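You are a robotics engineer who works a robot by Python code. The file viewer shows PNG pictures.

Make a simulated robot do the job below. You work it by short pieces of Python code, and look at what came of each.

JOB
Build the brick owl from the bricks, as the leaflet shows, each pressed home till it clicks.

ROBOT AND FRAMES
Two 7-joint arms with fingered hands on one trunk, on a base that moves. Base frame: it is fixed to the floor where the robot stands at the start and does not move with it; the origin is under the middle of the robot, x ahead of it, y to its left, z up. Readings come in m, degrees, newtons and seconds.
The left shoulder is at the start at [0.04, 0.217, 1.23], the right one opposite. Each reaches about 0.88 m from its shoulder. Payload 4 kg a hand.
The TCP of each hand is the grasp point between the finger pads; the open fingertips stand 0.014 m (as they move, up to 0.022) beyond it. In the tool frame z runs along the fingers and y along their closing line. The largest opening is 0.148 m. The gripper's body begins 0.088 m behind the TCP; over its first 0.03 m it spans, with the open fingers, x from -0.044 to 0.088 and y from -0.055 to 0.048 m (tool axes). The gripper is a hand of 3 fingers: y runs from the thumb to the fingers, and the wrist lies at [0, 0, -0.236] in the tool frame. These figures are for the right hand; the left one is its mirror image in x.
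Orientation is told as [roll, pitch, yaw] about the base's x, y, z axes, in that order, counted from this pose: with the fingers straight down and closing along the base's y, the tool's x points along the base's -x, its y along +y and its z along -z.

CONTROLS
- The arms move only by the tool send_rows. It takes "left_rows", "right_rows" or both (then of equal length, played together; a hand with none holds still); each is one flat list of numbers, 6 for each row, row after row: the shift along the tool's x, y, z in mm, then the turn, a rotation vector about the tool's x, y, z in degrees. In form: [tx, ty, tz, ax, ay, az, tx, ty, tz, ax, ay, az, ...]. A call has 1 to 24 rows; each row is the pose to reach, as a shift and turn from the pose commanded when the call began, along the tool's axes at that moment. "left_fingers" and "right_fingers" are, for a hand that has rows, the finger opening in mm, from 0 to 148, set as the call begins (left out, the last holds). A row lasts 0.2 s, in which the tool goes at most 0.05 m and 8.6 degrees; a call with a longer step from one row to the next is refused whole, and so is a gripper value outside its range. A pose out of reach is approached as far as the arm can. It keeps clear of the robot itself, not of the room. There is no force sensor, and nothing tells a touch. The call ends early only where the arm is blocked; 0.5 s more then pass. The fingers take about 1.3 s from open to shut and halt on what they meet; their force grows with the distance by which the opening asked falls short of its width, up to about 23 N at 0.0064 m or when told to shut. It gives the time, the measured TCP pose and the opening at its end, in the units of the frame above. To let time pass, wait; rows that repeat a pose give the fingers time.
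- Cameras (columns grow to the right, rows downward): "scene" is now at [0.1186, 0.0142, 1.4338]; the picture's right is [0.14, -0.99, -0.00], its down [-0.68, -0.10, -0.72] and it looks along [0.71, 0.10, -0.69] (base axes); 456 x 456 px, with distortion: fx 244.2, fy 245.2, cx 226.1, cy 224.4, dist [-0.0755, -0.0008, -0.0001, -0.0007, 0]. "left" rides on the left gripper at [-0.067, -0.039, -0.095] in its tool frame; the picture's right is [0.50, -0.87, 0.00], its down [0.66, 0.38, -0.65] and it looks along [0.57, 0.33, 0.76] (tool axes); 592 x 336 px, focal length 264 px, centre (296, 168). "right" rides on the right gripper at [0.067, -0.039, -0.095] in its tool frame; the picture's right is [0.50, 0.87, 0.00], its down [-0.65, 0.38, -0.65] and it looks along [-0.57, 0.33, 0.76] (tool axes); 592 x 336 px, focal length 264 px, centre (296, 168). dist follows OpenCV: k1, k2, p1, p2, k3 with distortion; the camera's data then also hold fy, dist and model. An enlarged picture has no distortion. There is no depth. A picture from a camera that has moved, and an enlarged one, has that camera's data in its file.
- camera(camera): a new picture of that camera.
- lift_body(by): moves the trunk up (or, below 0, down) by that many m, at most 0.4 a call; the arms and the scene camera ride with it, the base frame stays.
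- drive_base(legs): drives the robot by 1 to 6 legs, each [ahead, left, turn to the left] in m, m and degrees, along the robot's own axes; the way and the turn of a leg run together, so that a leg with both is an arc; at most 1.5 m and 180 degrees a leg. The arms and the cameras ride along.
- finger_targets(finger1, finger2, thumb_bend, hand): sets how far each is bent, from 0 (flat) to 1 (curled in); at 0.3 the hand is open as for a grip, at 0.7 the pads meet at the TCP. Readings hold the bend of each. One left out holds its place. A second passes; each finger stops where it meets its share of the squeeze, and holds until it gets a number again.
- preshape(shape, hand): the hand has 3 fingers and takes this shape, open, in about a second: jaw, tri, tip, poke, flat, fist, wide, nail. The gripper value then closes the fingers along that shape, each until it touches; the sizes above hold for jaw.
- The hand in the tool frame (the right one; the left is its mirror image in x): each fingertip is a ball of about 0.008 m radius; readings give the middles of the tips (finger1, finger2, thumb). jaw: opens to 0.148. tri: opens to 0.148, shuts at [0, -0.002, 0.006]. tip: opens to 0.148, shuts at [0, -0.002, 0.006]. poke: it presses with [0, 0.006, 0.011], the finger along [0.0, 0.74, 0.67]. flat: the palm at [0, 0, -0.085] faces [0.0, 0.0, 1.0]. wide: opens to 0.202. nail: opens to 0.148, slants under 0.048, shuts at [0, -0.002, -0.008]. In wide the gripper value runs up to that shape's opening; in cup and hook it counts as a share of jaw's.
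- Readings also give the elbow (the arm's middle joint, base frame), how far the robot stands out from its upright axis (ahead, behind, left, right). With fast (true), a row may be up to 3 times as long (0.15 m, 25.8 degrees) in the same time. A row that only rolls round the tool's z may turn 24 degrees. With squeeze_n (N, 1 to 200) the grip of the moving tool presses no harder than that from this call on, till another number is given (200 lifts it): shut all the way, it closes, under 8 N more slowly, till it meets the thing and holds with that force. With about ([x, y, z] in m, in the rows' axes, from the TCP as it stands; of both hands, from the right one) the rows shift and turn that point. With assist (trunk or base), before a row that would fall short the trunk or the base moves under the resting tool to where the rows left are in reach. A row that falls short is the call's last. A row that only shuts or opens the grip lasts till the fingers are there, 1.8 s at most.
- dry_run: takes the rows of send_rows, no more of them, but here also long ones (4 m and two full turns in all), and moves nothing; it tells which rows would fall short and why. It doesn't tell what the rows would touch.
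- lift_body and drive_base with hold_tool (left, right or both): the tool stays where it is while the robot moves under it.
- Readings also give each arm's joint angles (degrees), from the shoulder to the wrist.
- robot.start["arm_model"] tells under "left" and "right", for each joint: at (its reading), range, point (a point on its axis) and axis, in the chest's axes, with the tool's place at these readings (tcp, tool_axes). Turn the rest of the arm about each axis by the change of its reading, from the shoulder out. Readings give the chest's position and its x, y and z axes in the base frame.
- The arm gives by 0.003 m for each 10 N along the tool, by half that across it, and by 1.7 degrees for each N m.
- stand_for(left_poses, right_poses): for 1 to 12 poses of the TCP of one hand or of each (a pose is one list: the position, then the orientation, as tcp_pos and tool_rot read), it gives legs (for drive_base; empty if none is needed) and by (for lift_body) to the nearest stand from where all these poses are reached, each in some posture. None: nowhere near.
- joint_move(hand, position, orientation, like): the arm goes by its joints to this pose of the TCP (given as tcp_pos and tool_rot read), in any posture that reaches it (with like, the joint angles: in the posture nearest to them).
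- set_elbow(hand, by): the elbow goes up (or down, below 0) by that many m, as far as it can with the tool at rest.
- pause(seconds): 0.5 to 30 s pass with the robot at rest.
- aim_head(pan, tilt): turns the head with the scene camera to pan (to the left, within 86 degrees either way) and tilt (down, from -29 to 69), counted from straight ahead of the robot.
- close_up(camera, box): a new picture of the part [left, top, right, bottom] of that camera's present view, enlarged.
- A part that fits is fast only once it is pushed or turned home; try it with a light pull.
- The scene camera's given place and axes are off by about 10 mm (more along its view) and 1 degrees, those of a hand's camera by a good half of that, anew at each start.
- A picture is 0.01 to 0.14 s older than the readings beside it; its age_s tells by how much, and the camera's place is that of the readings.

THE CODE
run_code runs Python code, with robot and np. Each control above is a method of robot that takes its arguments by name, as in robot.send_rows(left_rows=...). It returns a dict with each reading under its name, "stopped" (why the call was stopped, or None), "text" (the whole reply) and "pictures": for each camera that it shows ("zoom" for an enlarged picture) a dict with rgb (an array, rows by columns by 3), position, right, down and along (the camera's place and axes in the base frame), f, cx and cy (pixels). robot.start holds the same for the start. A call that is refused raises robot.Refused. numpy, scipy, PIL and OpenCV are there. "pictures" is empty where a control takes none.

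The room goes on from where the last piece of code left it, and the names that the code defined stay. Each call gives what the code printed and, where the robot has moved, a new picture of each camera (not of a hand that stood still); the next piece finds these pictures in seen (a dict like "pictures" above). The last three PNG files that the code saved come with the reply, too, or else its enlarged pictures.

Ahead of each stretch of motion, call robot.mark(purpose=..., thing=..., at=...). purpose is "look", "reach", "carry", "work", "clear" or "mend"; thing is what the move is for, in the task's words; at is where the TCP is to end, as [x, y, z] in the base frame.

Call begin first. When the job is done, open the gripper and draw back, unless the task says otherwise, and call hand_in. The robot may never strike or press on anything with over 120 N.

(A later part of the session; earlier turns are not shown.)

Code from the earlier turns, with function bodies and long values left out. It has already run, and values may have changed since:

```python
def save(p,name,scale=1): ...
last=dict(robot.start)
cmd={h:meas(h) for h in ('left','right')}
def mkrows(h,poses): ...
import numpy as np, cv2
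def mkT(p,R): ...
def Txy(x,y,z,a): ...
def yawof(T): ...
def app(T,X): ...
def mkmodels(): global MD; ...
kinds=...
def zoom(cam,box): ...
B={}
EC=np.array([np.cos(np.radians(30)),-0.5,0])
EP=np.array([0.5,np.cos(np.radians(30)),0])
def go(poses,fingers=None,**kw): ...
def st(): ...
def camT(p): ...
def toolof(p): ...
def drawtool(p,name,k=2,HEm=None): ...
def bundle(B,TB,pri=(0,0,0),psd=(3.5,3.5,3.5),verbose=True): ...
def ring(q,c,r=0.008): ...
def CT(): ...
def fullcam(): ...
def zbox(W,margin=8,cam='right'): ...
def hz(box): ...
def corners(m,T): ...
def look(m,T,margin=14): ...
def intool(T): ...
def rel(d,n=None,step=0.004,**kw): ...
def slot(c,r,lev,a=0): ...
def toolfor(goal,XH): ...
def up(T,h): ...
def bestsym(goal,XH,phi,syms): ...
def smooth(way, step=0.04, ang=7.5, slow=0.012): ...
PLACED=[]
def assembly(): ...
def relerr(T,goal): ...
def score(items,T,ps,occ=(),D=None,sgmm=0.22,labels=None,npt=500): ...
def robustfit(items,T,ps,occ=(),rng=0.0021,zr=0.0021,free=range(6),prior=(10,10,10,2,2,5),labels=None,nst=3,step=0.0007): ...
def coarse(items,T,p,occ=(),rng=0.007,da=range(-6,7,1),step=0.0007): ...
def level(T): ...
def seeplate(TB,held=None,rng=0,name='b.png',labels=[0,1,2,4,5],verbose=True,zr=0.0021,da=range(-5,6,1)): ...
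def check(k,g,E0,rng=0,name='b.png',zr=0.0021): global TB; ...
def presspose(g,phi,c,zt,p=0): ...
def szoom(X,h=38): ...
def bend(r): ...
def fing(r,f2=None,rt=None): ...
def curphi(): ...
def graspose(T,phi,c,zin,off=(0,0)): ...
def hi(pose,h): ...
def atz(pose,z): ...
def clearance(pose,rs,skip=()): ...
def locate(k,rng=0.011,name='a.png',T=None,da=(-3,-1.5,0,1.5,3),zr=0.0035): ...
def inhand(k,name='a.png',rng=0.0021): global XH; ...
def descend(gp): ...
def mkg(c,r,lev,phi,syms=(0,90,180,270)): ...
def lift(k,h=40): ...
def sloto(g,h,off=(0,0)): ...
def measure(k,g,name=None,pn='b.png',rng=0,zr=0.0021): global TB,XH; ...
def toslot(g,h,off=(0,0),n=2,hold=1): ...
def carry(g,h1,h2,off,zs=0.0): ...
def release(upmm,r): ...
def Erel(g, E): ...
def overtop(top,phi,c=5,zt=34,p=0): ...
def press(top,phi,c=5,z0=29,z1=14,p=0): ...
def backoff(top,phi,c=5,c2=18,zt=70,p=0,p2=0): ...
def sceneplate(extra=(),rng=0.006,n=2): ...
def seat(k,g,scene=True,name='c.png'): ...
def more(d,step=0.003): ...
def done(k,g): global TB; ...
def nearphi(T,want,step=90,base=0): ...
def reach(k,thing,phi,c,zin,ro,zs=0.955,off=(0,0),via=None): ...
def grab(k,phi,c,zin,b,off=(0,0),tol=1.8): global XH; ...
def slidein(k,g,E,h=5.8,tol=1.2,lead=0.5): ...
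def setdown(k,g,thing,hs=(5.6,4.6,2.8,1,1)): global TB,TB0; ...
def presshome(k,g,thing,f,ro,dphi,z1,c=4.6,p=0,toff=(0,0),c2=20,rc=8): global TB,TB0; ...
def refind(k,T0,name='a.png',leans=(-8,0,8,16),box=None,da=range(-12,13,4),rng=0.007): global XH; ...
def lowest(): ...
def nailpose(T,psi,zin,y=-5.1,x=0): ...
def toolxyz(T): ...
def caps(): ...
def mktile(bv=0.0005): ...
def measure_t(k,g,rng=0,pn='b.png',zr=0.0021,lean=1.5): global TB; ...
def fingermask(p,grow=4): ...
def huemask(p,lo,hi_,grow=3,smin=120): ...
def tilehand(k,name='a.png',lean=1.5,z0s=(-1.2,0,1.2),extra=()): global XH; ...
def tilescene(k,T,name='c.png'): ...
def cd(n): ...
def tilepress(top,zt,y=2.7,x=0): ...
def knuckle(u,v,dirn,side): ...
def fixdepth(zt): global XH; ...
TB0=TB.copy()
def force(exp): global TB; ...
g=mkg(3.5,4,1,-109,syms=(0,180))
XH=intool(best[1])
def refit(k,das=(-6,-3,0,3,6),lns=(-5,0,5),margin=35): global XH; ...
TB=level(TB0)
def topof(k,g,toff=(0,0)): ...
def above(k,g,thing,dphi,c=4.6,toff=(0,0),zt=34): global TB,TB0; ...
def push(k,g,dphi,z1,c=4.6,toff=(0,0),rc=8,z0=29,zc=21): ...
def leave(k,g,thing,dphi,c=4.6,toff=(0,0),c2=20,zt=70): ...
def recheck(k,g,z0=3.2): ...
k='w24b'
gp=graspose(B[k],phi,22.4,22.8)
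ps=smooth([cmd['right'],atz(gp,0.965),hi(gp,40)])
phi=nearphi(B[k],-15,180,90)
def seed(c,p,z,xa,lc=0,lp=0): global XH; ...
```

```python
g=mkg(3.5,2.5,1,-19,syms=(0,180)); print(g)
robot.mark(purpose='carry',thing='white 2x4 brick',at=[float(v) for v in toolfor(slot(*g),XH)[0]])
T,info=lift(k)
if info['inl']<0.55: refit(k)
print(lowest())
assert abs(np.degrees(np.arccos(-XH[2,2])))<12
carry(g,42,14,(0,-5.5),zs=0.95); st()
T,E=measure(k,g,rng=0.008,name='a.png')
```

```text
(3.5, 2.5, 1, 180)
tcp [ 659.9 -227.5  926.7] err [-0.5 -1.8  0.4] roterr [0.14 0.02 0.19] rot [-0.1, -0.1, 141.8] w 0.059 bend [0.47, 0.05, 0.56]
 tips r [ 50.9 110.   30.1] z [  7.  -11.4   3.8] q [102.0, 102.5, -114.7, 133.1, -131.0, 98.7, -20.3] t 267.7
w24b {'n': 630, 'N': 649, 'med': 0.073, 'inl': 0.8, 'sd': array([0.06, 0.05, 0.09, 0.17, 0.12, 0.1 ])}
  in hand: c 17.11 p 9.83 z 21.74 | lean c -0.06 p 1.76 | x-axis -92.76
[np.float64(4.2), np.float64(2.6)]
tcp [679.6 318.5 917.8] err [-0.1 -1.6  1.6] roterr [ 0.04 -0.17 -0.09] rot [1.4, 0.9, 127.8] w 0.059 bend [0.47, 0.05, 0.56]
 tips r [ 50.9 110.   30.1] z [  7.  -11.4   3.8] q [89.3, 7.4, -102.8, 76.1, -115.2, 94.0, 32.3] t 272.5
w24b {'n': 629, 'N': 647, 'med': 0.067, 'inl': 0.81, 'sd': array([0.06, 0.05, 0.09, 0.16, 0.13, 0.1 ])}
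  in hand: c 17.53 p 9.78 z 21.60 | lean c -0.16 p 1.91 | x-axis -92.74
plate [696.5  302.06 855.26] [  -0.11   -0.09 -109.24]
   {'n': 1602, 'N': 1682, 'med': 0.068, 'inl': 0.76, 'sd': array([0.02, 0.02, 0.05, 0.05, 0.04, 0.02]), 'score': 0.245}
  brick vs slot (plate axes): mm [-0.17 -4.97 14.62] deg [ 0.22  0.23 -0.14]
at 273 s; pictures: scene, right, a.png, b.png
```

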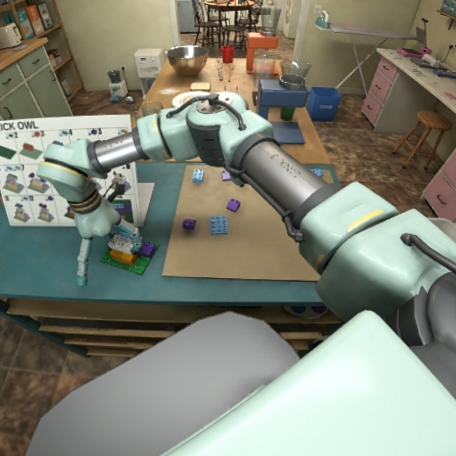

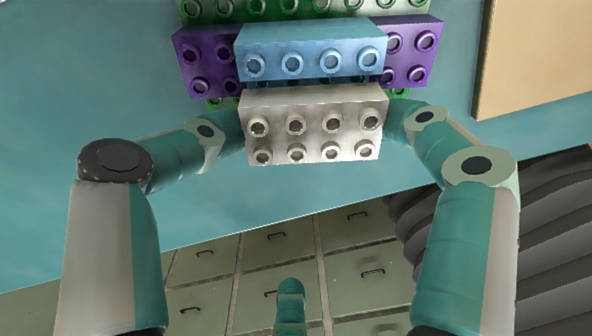

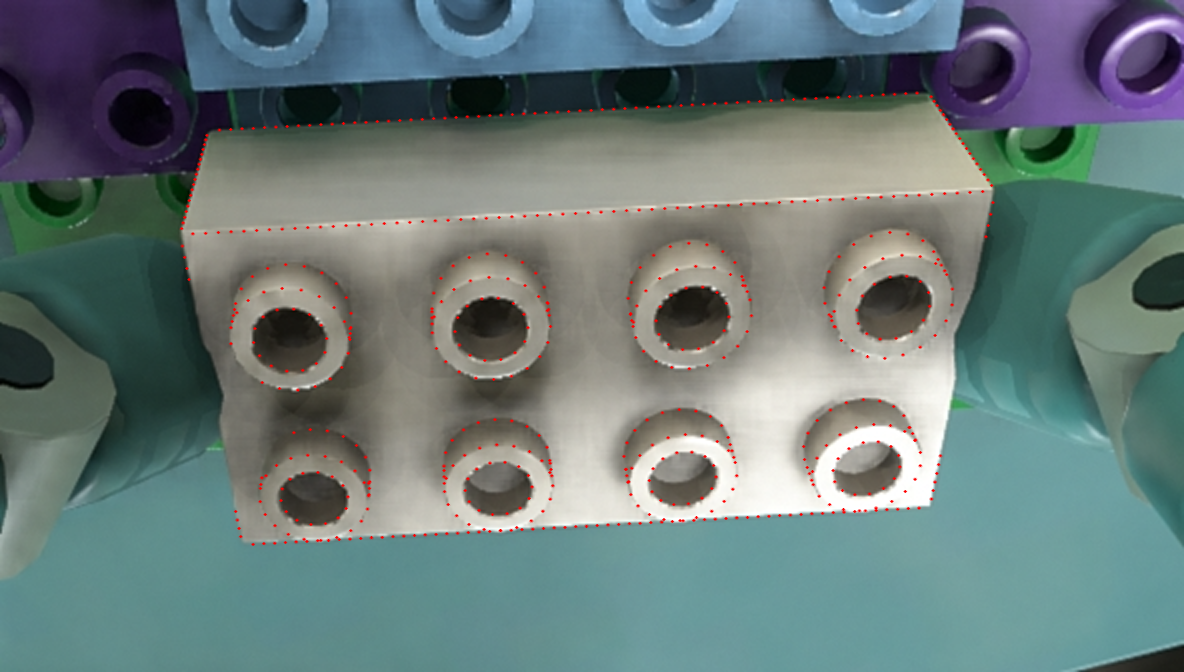

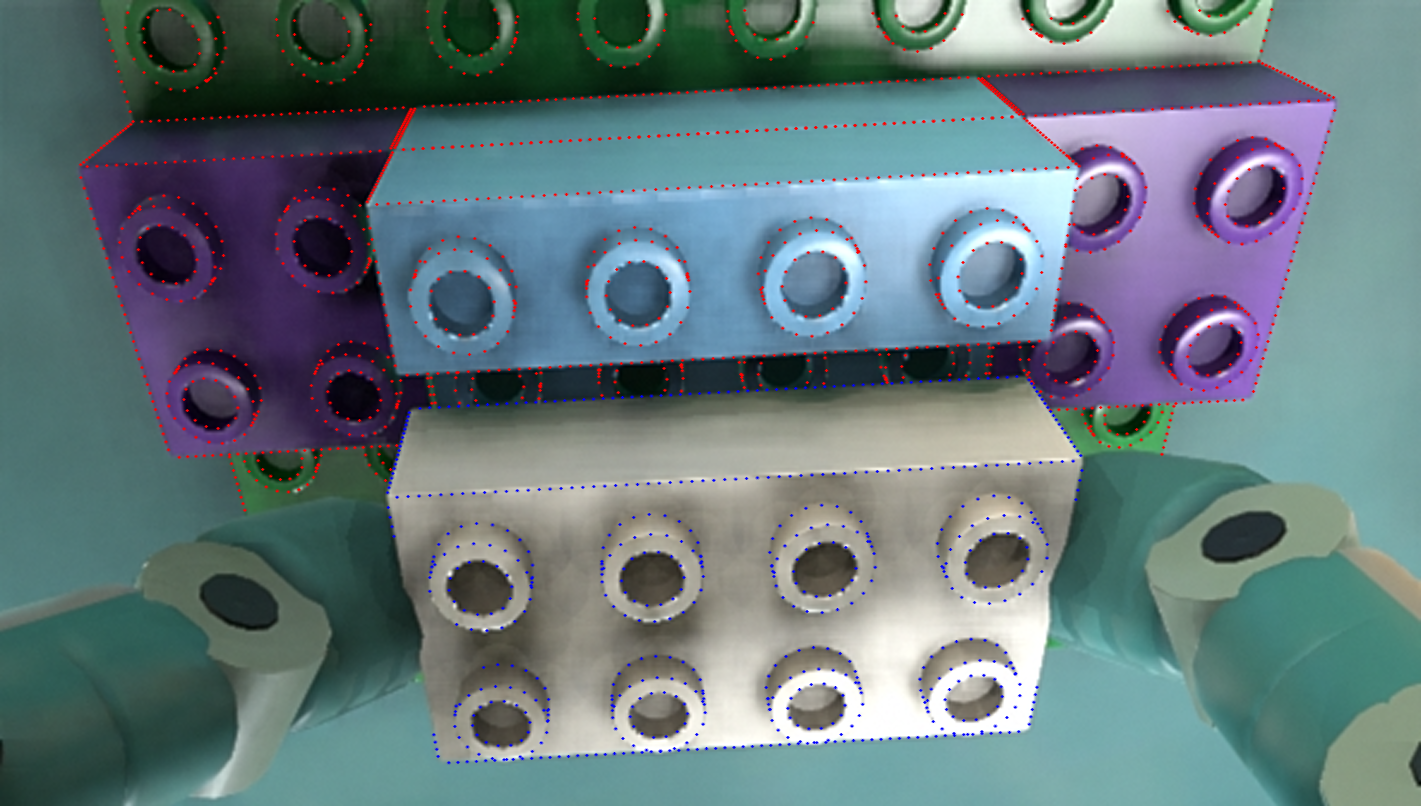

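```python
toslot(g,9.0,(0.0,0.5),n=3,hold=2); st()
T,E=measure(k,g)
```

```text
tcp [685.2 316.6 912.5] err [ 0.4 -1.6  1.9] roterr [ 0.11  0.13 -0.14] rot [1.9, 0.6, 127.9] w 0.059 bend [0.47, 0.05, 0.56]
 tips r [ 50.9 110.   30.1] z [  7.  -11.4   3.8] q [88.6, 7.6, -102.9, 74.9, -114.7, 93.6, 30.9] t 273.6
w24b {'n': 582, 'N': 647, 'med': 0.079, 'inl': 0.71, 'sd': array([0.1 , 0.06, 0.1 , 0.19, 0.17, 0.13])}
  in hand: c 17.64 p 9.82 z 21.51 | lean c -0.30 p 1.79 | x-axis -92.81
plate [696.84 301.89 855.36] [   0.13   -0.07 -109.14]
   {'n': 1591, 'N': 1679, 'med': 0.079, 'inl': 0.73, 'sd': array([0.02, 0.02, 0.06, 0.05, 0.04, 0.02]), 'score': 0.252}
  brick vs slot (plate axes): mm [0.   0.36 8.98] deg [-0.11 -0.14 -0.02]
at 274 s; pictures: scene, right, b.png
```

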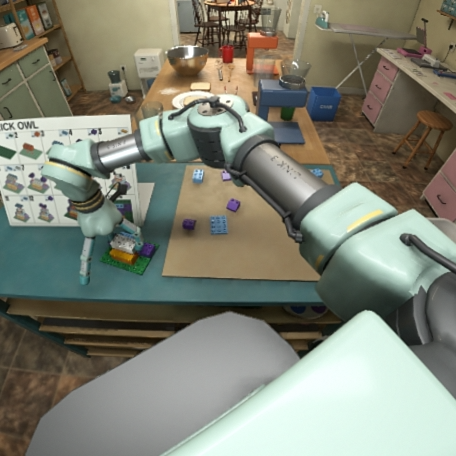

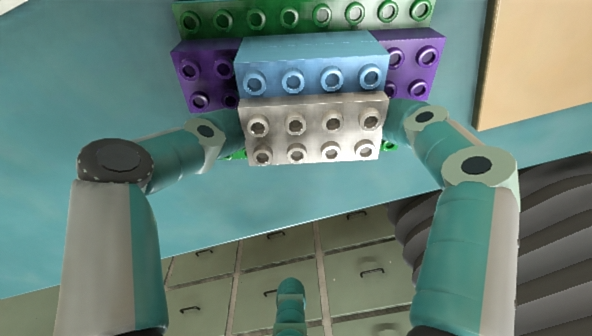

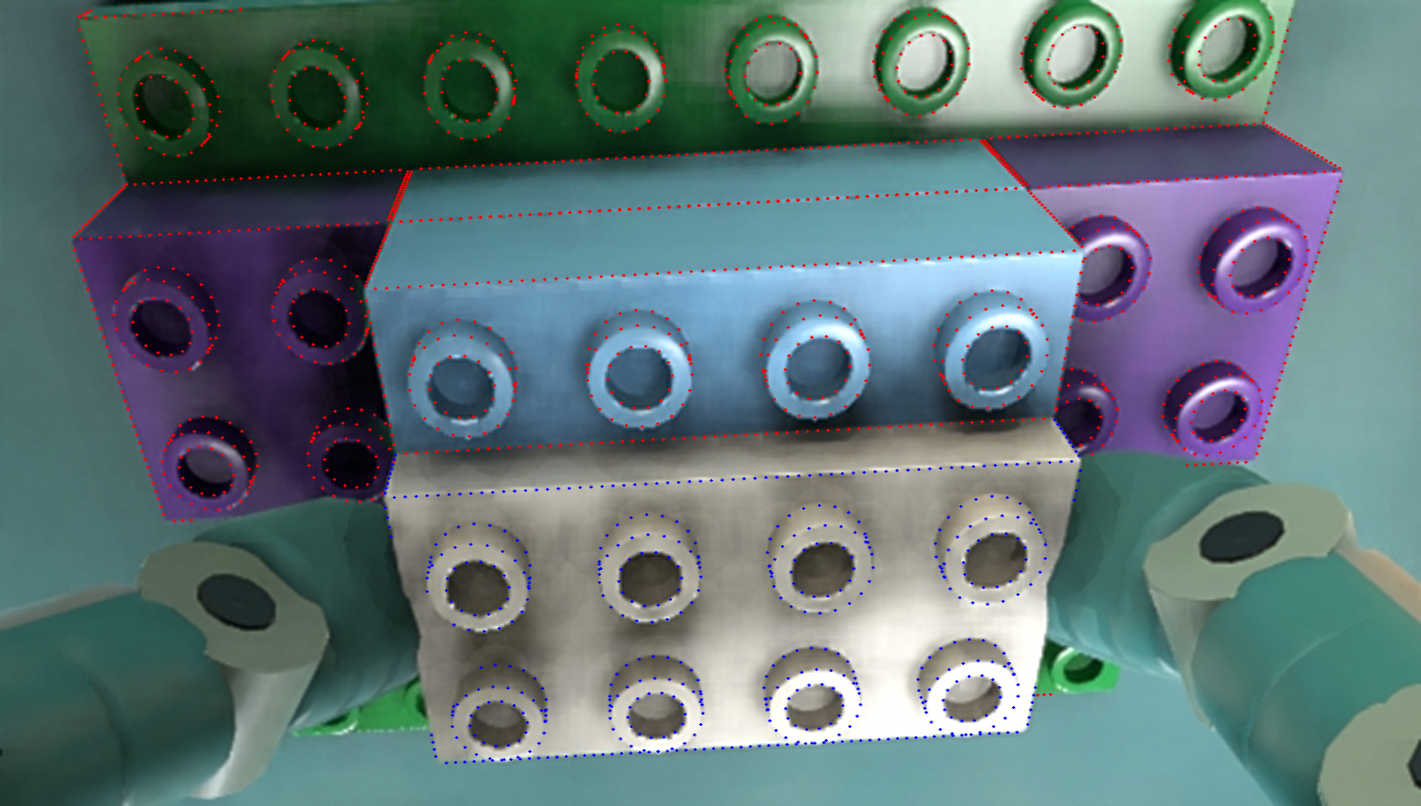

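```python
def setdown2(k,g,thing,hs,off=(0,0),ms=measure):
    global TB,TB0
    robot.mark(purpose='work',thing=thing,at=[float(v) for v in toolfor(slot(*g),XH)[0]])
    TB0=TB.copy()
    go([toolfor(sloto(g,h,off),XH) for h in hs]); st()
    TB=up(TB,-(3.5-hs[-1])*0.7)
    T,E=ms(k,g)
    f=(TB0[2,3]-TB[2,3])/0.0003; print('force ~',round(f,1))
    return E,f
E,f=setdown2(k,g,'white 2x4 brick',(7.4,5.8,4.2,2.6,1.2,1.2,1.2),(0,0.25))
```

```text
tcp [683.5 316.9 906.9] err [-1.2 -1.3  4.1] roterr [-0.    0.14 -0.16] rot [1.8, 0.7, 127.9] w 0.059 bend [0.47, 0.05, 0.56]
 tips r [ 50.9 110.   30.1] z [  7.  -11.4   3.8] q [88.1, 7.5, -103.1, 74.7, -115.1, 93.1, 31.2] t 275.1
w24b {'n': 571, 'N': 652, 'med': 0.097, 'inl': 0.65, 'sd': array([0.12, 0.07, 0.12, 0.21, 0.19, 0.13])}
  in hand: c 17.69 p 9.86 z 20.82 | lean c -0.07 p 2.12 | x-axis -92.77
plate [697.12 301.73 853.2 ] [   0.29   -0.03 -109.19]
   {'n': 1990, 'N': 2076, 'med': 0.078, 'inl': 0.74, 'sd': array([0.02, 0.02, 0.03, 0.04, 0.03, 0.02]), 'score': 0.269}
  brick vs slot (plate axes): mm [-0.06  0.07  4.06] deg [-0.36  0.3  -0.  ]
force ~ 7.2
at 275 s; pictures: scene, right, b.png
```

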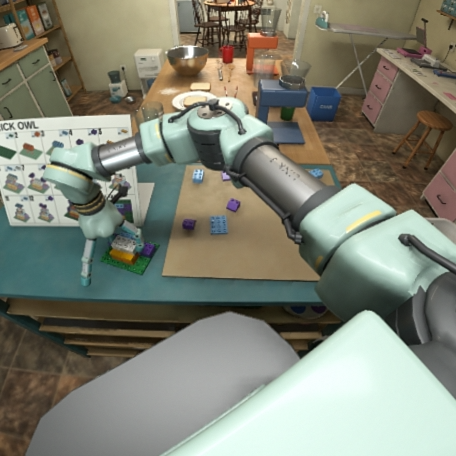

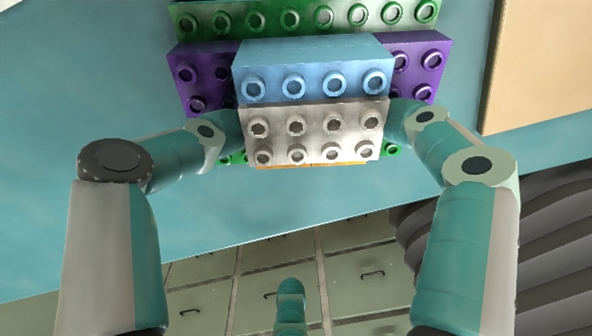

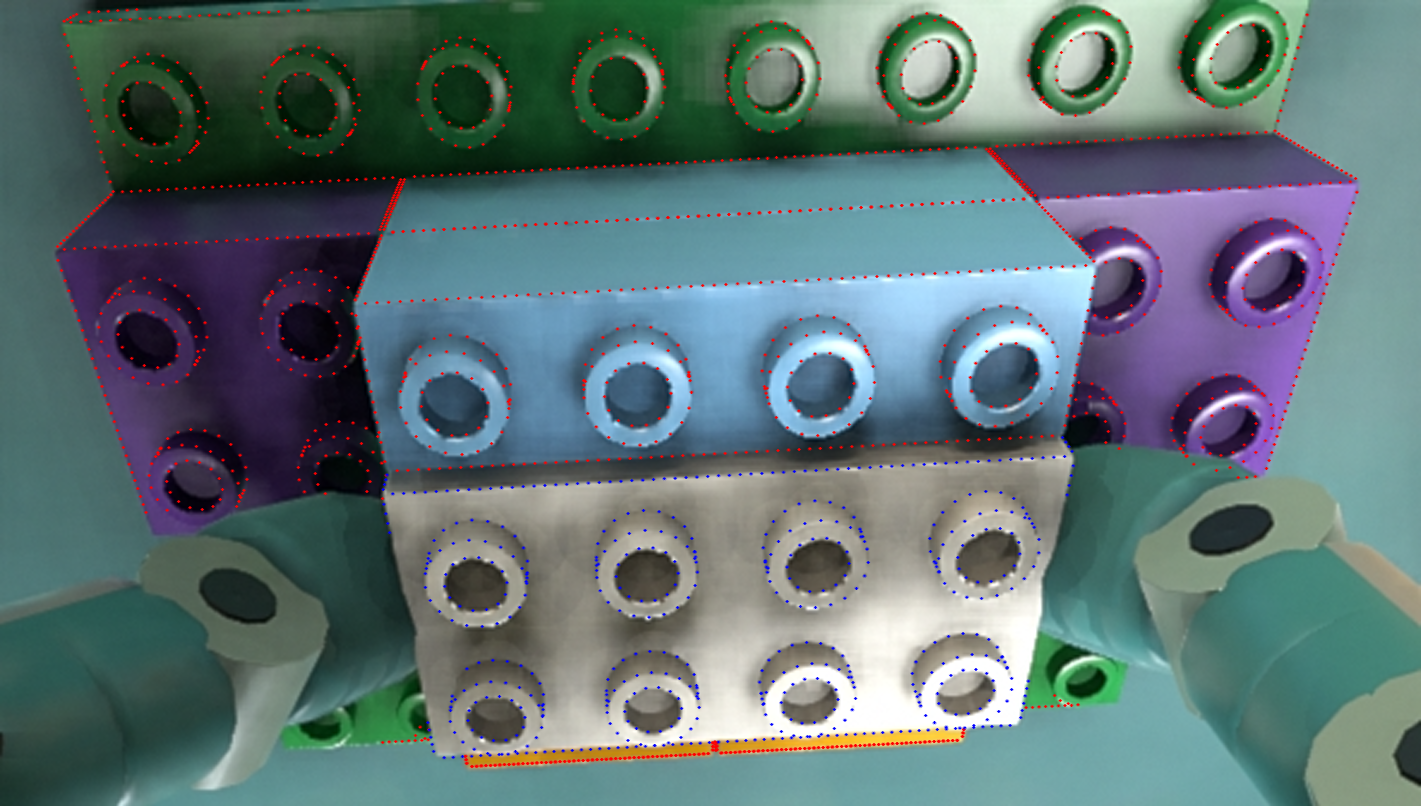

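```python
release(f*0.3,59); st()
TB=level(TB0)
E=above(k,g,'white 2x4 brick',90); st()
E=recheck(k,g,3.4)
```

```text
tcp [683.1 316.5 906.5] err [-1.6 -1.7  1.5] roterr [-0.16  0.02 -0.06] rot [1.8, 0.9, 128.0] w 0.0853 bend [0.42, 0.05, 0.4]
 tips r [ 59.  110.   54.8] z [  6.  -11.4   4.4] q [88.1, 7.5, -103.2, 74.9, -115.2, 93.1, 31.3] t 277.1
plate [698.04 302.33 856.14] [  -0.02   -0.06 -109.32]
   {'n': 2678, 'N': 2797, 'med': 0.081, 'inl': 0.74, 'sd': array([0.02, 0.02, 0.04, 0.04, 0.03, 0.02]), 'score': 0.266}
w24b {'n': 573, 'N': 604, 'med': 0.075, 'inl': 0.79, 'sd': array([0.11, 0.08, 0.13, 0.21, 0.19, 0.12]), 'score': 0.274}
  brick vs slot: mm [-0.02 -0.11  3.63] deg [-0.14 -0.08 -0.  ]
tcp [690.4 301.3 935.3] err [-2.1 -2.1  1.7] roterr [-0.07  0.08 -0.16] rot [0.1, 0.0, 130.7] w 0.0859 bend [0.42, 0.05, 0.39]
 tips r [ 59.  110.   55.8] z [  6.  -11.4   5.3] q [91.2, 11.6, -102.4, 81.0, -115.0, 93.2, 30.3] t 278.8
{'n': 588, 'N': 604, 'med': 0.081, 'inl': 0.77, 'sd': array([0.11, 0.07, 0.12, 0.2 , 0.19, 0.12])}
  brick vs slot: mm [ 0.01 -0.08  3.6 ] deg [-0.13  0.01 -0.01]
at 279 s; pictures: scene, right, a.png
```

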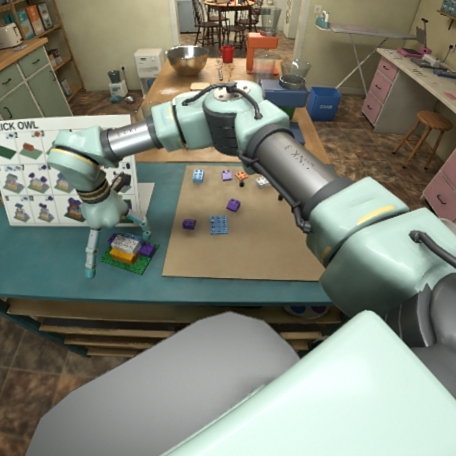

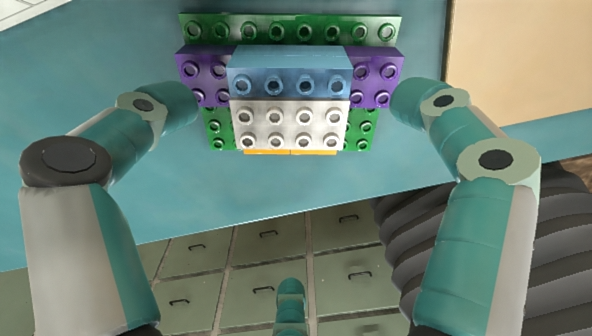

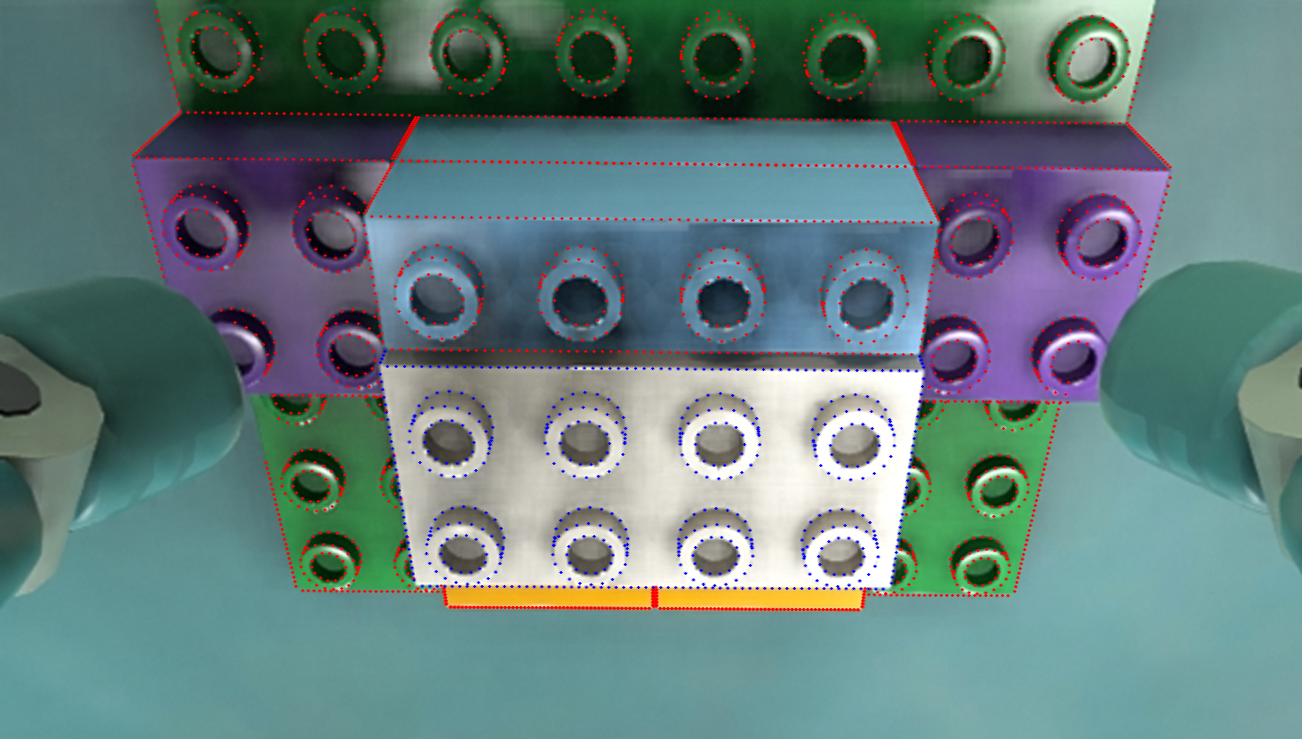

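```python
fing(8); st(); print(last['right_fingertips'])
```

```text
tcp [690.2 301.  935. ] err [-2.3 -2.4  1.4] roterr [-0.07  0.08 -0.16] rot [0.1, 0.0, 130.7] w 0.0117 bend [0.62, 0.05, 0.7]
 tips r [ 22.3 110.    7.9] z [  9.3 -11.4   6.4] q [91.1, 11.6, -102.4, 81.0, -115.0, 93.2, 30.4] t 280.2
[[0.0196, 0.0107, 0.0093], [-0.0955, 0.0546, -0.0114], [0.0006, -0.0079, 0.0064]]
at 280 s; pictures: scene, right
```

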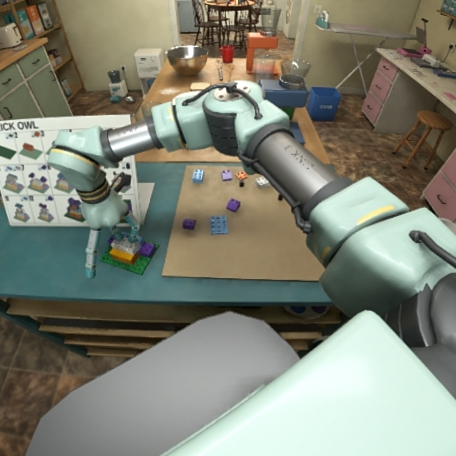

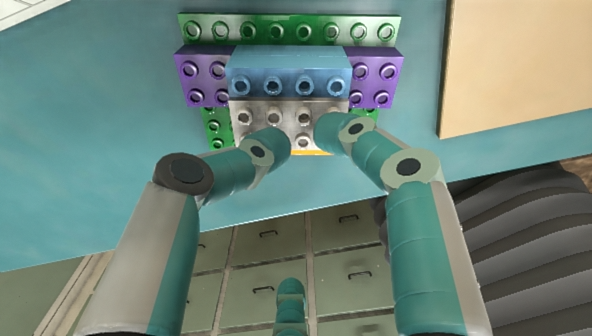

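```python
pp=presspose(topof(k,g),yawof(TB)+90,4.6,30)
go([pp,pp,pp]); st(); print(last['right_fingertips'])
```

```text
tcp [692.2 302.6 932.4] err [-1.5 -1.2  2.1] roterr [-0.07  0.08  0.02] rot [0.1, 0.0, 130.7] w 0.0002 bend [0.69, 0.05, 0.7]
 tips r [  9.1 110.    7.9] z [  5.8 -11.4   6.4] q [90.9, 11.5, -102.5, 80.5, -115.0, 93.0, 30.1] t 280.9
[[0.0081, 0.0042, 0.0058], [-0.0955, 0.0546, -0.0114], [0.0006, -0.0079, 0.0064]]
at 281 s; pictures: scene, right
```

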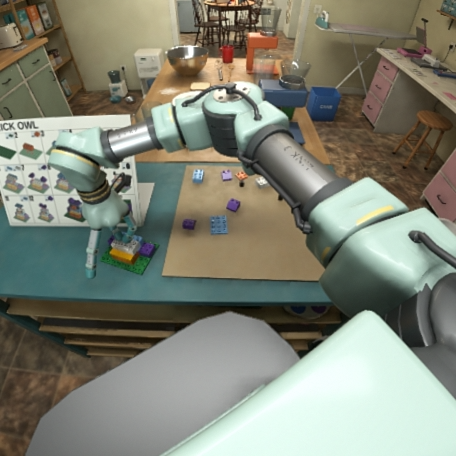

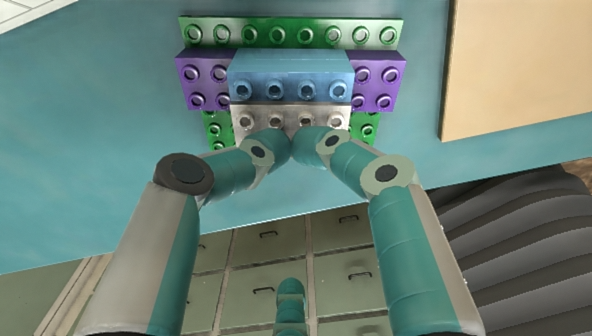

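```python
push(k,g,90,4.5,rc=None,z0=27)
print(leave(k,g,'white 2x4 brick',90))
```

```text
tcp [696.7 306.3 923. ] err [ 3.   2.5 18.2] roterr [ 0.85 -0.99 -0.18] rot [-1.3, 0.0, 130.5] w 0.0002 bend [0.69, 0.05, 0.76]
 tips r [ 10.1 110.    3. ] z [  6.7 -11.4   5.7] q [89.7, 11.1, -102.7, 79.1, -116.2, 91.4, 30.4] t 283.4
plate [695.57 300.07 843.2 ] [   0.31   -0.16 -109.5 ]
   {'n': 1446, 'N': 2417, 'med': 0.1, 'inl': 0.4, 'sd': array([0.03, 0.03, 0.08, 0.06, 0.05, 0.03]), 'score': 0.15}
  in hand: c 2.88 p 2.88 z 36.64 | lean c -0.31 p -0.16 | x-axis -89.82
force 43.1
plate [698.13 302.62 855.44] [   0.05   -0.01 -109.42]
   {'n': 2321, 'N': 2429, 'med': 0.079, 'inl': 0.74, 'sd': array([0.02, 0.02, 0.05, 0.04, 0.03, 0.02]), 'score': 0.266}
w24b {'n': 582, 'N': 598, 'med': 0.066, 'inl': 0.87, 'sd': array([0.13, 0.09, 0.17, 0.26, 0.25, 0.1 ]), 'score': 0.281}
  brick vs slot: mm [-0.1  -0.26  0.26] deg [-0.55  0.19  0.06]
scene plate 0.132 0.54 [-0.0057  0.0016  0.0179]
  seat hand z -0.06 corners [-0.06 -0.16  0.03 -0.07] n 584 med 0.073
  seat scene z -0.18 corners [-0.22 -0.08 -0.27 -0.13] n 1217 med 0.137
  seat both z -0.02 corners [-0.07 -0.09  0.06  0.03] n 1800 med 0.118
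(np.float64(-0.01640831726124059), array([-0.0655, -0.0888,  0.056 ,  0.0327]))
at 285 s; pictures: scene, right, b.png, c.png
```

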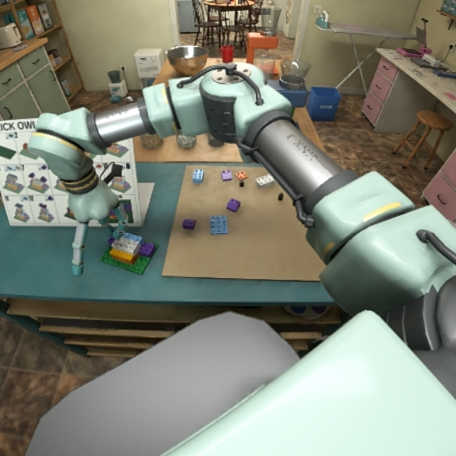

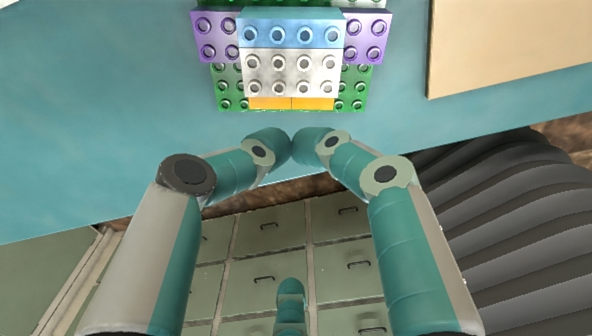

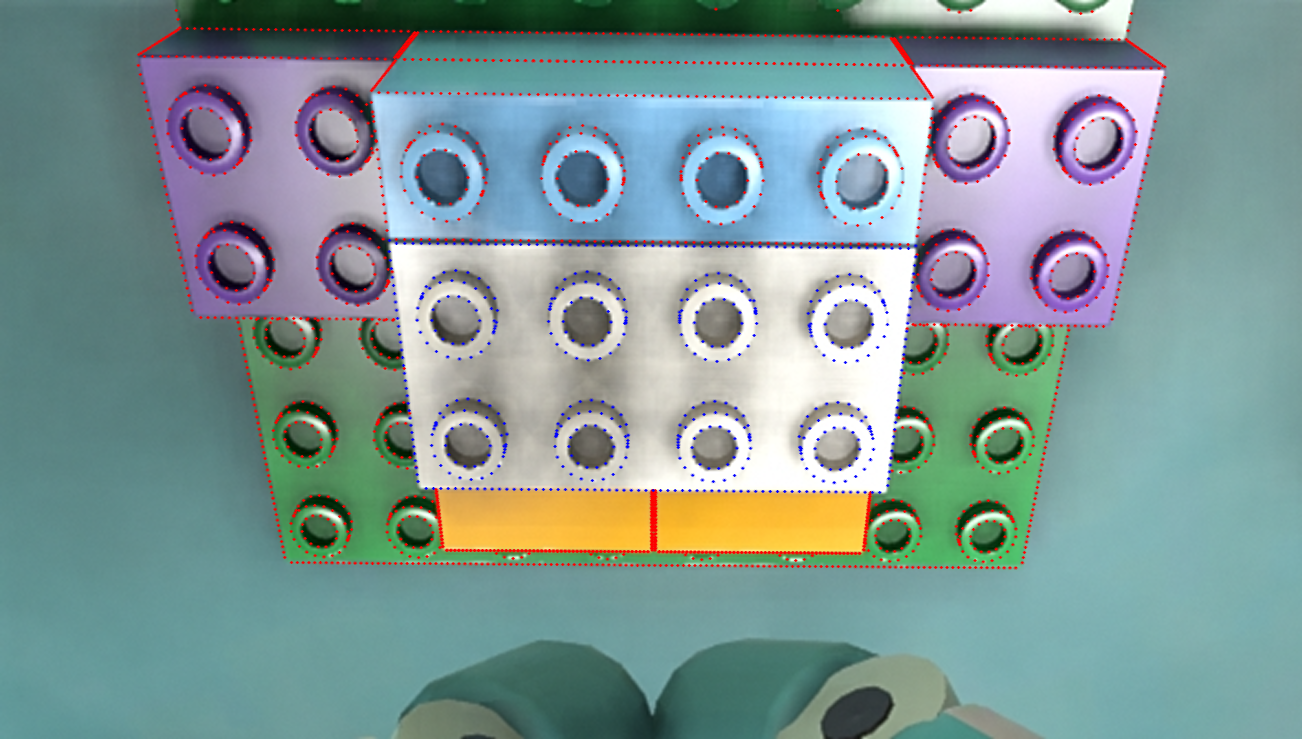

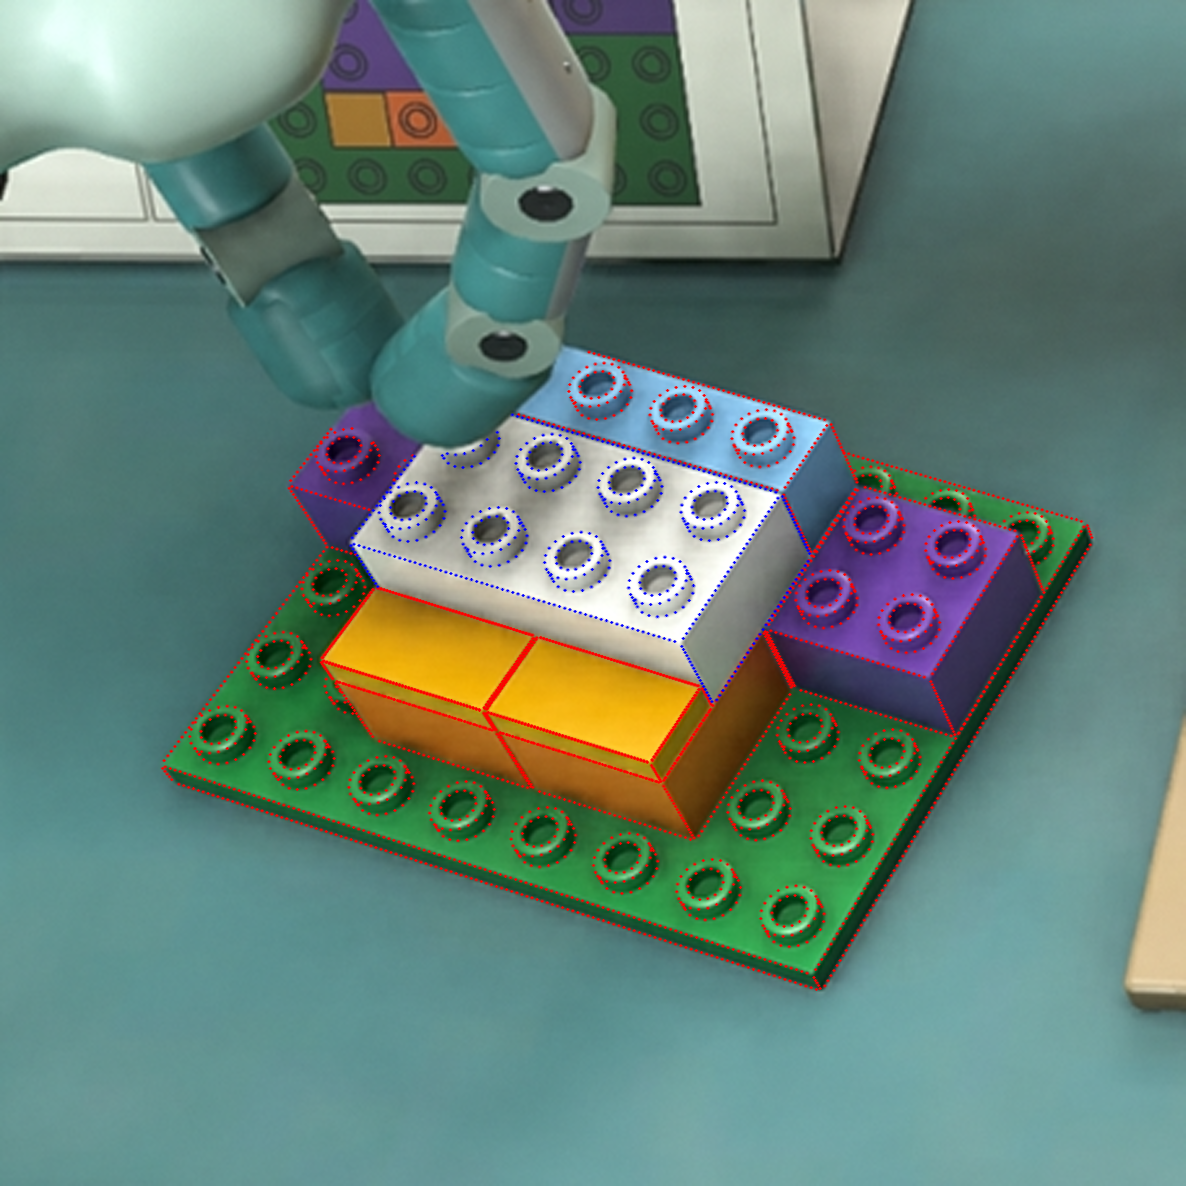

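```python
done(k,g)
for kk in ('slopeC','slopeD'):
    phi=yawof(B[kk]); gp=graspose(B[kk],phi,12.3,24,(-2,0))
    print(kk,B[kk][:3,3],phi,clearance(gp,[(33,6),(110,-11.4),(33,6)],skip=[kk]), app(mkT(*gp),[-0.0955,0.0546,-0.0114]))
for kk,T in B.items():
    if kk not in dict(PLACED): print(kk,T[:3,3].round(4),round(yawof(T),1),MD[kinds[kk]].a,MD[kinds[kk]].b,MD[kinds[kk]].h)
cd('mkmodels')
```

```text
slopeC [0.8532 0.0168 0.8649] 148.5525462109568 [(40.1, 'b34'), (4.1, 'w24a'), (40.0, 'b34')] [ 0.959  -0.0485  0.9003]
slopeD [0.7856 0.1461 0.8649] -8.706708010671065 [(15.0, 'b34'), (110.7, 'b34'), (77.7, 'b34')] [0.6628 0.1654 0.9003]
b23a [0.9904 0.1299 0.8649] 85.2 0.0158 0.0238 0.0192
slopeA [0.9929 0.0337 0.8649] -170.4 0.0158 0.0158 0.0192
oplate [ 1.0004 -0.0177  0.8649] 30.3 0.0158 0.0158 0.0064
blk1 [ 0.9542 -0.015   0.8649] 0.9 0.0078000000000000005 0.0078000000000000005 0.0192
w24a [ 0.961  -0.0967  0.8649] 115.6 0.0318 0.0158 0.0192
b23b [ 0.9928 -0.2781  0.8649] 27.2 0.0158 0.0238 0.0192
slopeB [ 0.9317 -0.2218  0.8649] -92.5 0.0158 0.0158 0.0192
slopeC [0.8532 0.0168 0.8649] 148.6 0.0158 0.0158 0.0192
blk2 [ 0.8877 -0.1353  0.8649] 0.9 0.0078000000000000005 0.0078000000000000005 0.0192
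slopeD [0.7856 0.1461 0.8649] -8.7 0.0158 0.0158 0.0192
b34 [0.7819 0.0624 0.8649] 2.7 0.0318 0.0238 0.0064
mkmodels () : dict + NULL Model + NULL 'brick' 8 6 HP call4 Model + NULL 'brick' 2 2 HB call4 Model + NULL 'brick' 4 2 HB call4 Model + NULL 'brick' 4 1 HB call4 Model + NULL 'brick' 2 3 HB call4 Model + NULL 'brick' 2 2 HP call4 Model + NULL 'brick' 4 3 HP call4 Model + NULL 'tile' 2 1 HP call4 Model + NULL 'slope' 2 2 HB call4 Model + NULL 'round' 1 1 HB call4 ('base', 'b22', 'b42', 'b41', 'b23', 'p22', 'p43', 'tile', 'slope', 'round') call_kw ->MD; return_const
at 285 s; pictures: none, as the robot has not moved
```

```python
k='slopeC'
phi=yawof(B[k]); gp=graspose(B[k],phi,12.3,24,(-2,0))
def path(way,**kw):
    ps=smooth([cmd['right']]+way,**kw)
    r=robot.dry_run(right_rows=mkrows('right',ps[:24])); t=r['text']
    if 'every row is in reach' not in t: print(t)
    return ps,'every row is in reach' in t
mid=graspose(Txy(0.77,0.15,0.8649,0),65,12.3,24); 
ps,ok=path([atz(mid,0.968),atz(gp,0.95),hi(gp,40)],ang=8.2); print(len(ps),ok)
assert ok
robot.mark(purpose='reach',thing='purple slope',at=[float(v) for v in gp[0]])
fing(33,0.0)
go(ps+[ps[-1]]); st()
T,info=locate(k); intool(T);
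```

```text
23 True
tcp [865.2   7.8 930.4] err [-0.2 -1.5  1.5] roterr [-0.05  0.09 -0.15] rot [-0.1, 0.0, -61.6] w 0.0435 bend [0.56, 0.0, 0.56]
 tips r [ 33.6 113.9  33.8] z [  5.3 -14.2   6. ] q [102.9, 48.0, -123.3, 85.1, -101.3, 79.8, -169.0] t 292.5
slopeC [851.18  18.1  863.54] [  0.     0.   148.69]
   {'n': 267, 'N': 308, 'med': 0.074, 'inl': 0.67, 'sd': array([0.1 , 0.07, 0.27, 0.17]), 'score': 0.243}
  in hand: c 16.66 p 0.09 z 65.38 | lean c 0.00 p 0.00 | x-axis -0.14
at 293 s; pictures: scene, right, a.png
```

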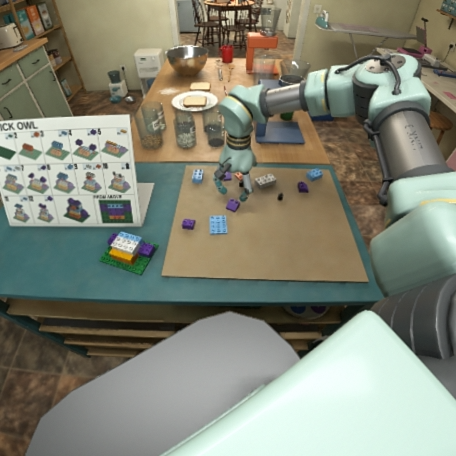

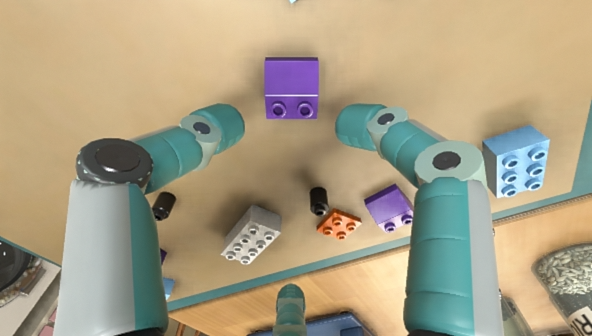

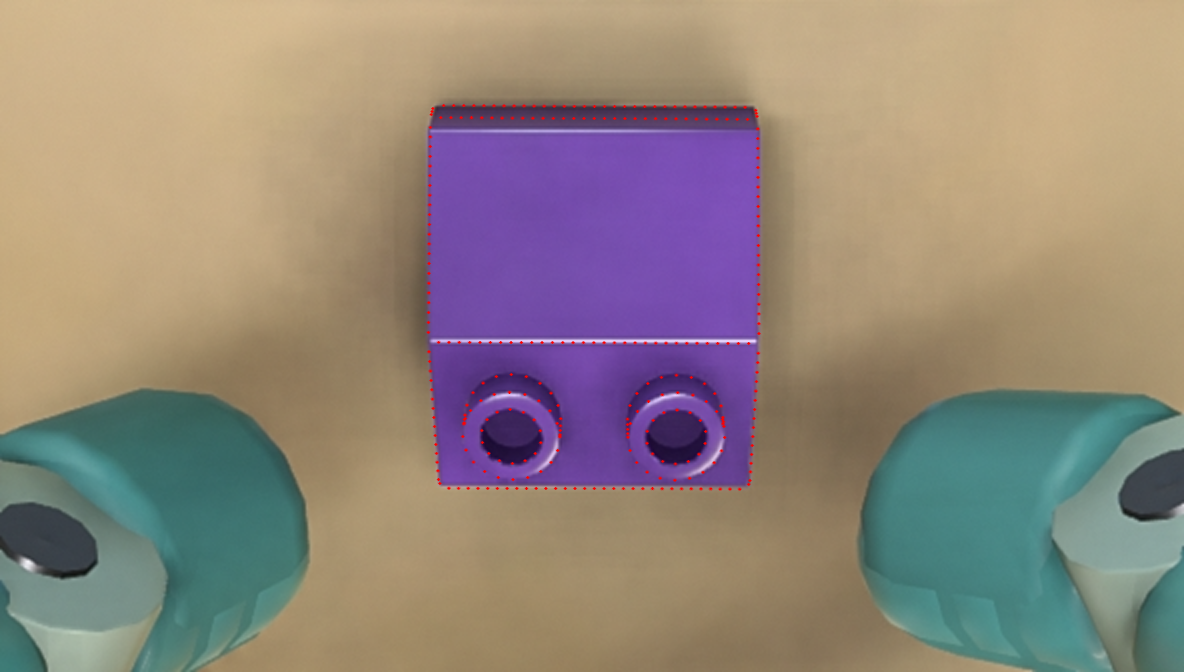

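```python
m=MD['slope']
print(sorted(set(np.round(m.P[:,2]*1e3,1)))[:30]); print(m.planes); print(vars(m).keys())
print(sorted(set(np.round(m.P[np.abs(m.P[:,0]-m.a)<1e-6][:,2]*1e3,2))))
for kk in ('w24a','blk1','oplate','slopeA','b23a'):
    try: locate(kk,name=None)
    except Exception as e: print(kk,e)
save(zoom('scene',[2,140,78,216]),'a.png',2.6)
save(zoom('scene',[60,140,136,216]),'b.png',2.6)
save(zoom('scene',[2,180,78,256]),'c.png',2.6)
```

```text
[np.float64(0.0), np.float64(0.9), np.float64(1.0), np.float64(1.8), np.float64(1.9), np.float64(2.7), np.float64(2.9), np.float64(3.6), np.float64(3.8), np.float64(4.3), np.float64(4.8), np.float64(5.0), np.float64(5.6), np.float64(5.8), np.float64(6.3), np.float64(6.7), np.float64(7.0), np.float64(7.7), np.float64(8.3), np.float64(8.6), np.float64(9.0), np.float64(9.6), np.float64(9.7), np.float64(10.4), np.float64(10.6), np.float64(11.1), np.float64(11.5), np.float64(11.7), np.float64(12.4), np.float64(12.5)]
[((1, 0, 0), 0.0158), ((-1, 0, 0), 0.0158), ((0, 1, 0), 0.0158), ((0, -1, 0), 0.0158), ((0, 0, 1), 0.0192), ((0, 0, -1), 0), ((np.float64(0.7025886646132301), np.float64(0.0), np.float64(0.7115962115954511)), np.float64(0.013662647262632659))]
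dict_keys(['g', 'kind', 'nx', 'ny', 'h', 'a', 'b', 'studs', 'planes', 'cyl', 'P', 'T', 'L'])
[np.float64(0.0), np.float64(0.9), np.float64(1.8), np.float64(2.7), np.float64(3.6)]
w24a [958.58 -94.78 863.83] [  0.     0.   115.66]
   {'n': 712, 'N': 732, 'med': 0.11, 'inl': 0.64, 'sd': array([0.17, 0.16, 0.16, 0.07]), 'score': 0.281}
blk1 [950.02 -14.91 862.52] [0.  0.  0.9]
   {'n': 127, 'N': 139, 'med': 0.063, 'inl': 0.75, 'sd': array([0.64, 0.29, 0.64]), 'score': 0.302}
oplate [995.87 -16.75 863.5 ] [ 0.   0.  30.3]
   {'n': 386, 'N': 391, 'med': 0.108, 'inl': 0.63, 'sd': array([0.43, 0.15, 0.35, 0.2 ]), 'score': 0.308}
slopeA [990.28  34.95 864.27] [   0.      0.   -170.15]
   {'n': 276, 'N': 326, 'med': 0.079, 'inl': 0.61, 'sd': array([0.36, 0.04, 0.28, 0.21]), 'score': 0.269}
b23a [988.   130.78 864.11] [ 0.    0.   85.12]
   {'n': 175, 'N': 191, 'med': 0.081, 'inl': 0.67, 'sd': array([0.54, 0.3 , 0.47, 0.15]), 'score': 0.247}
at 293 s; pictures: a.png, b.png, c.png
```

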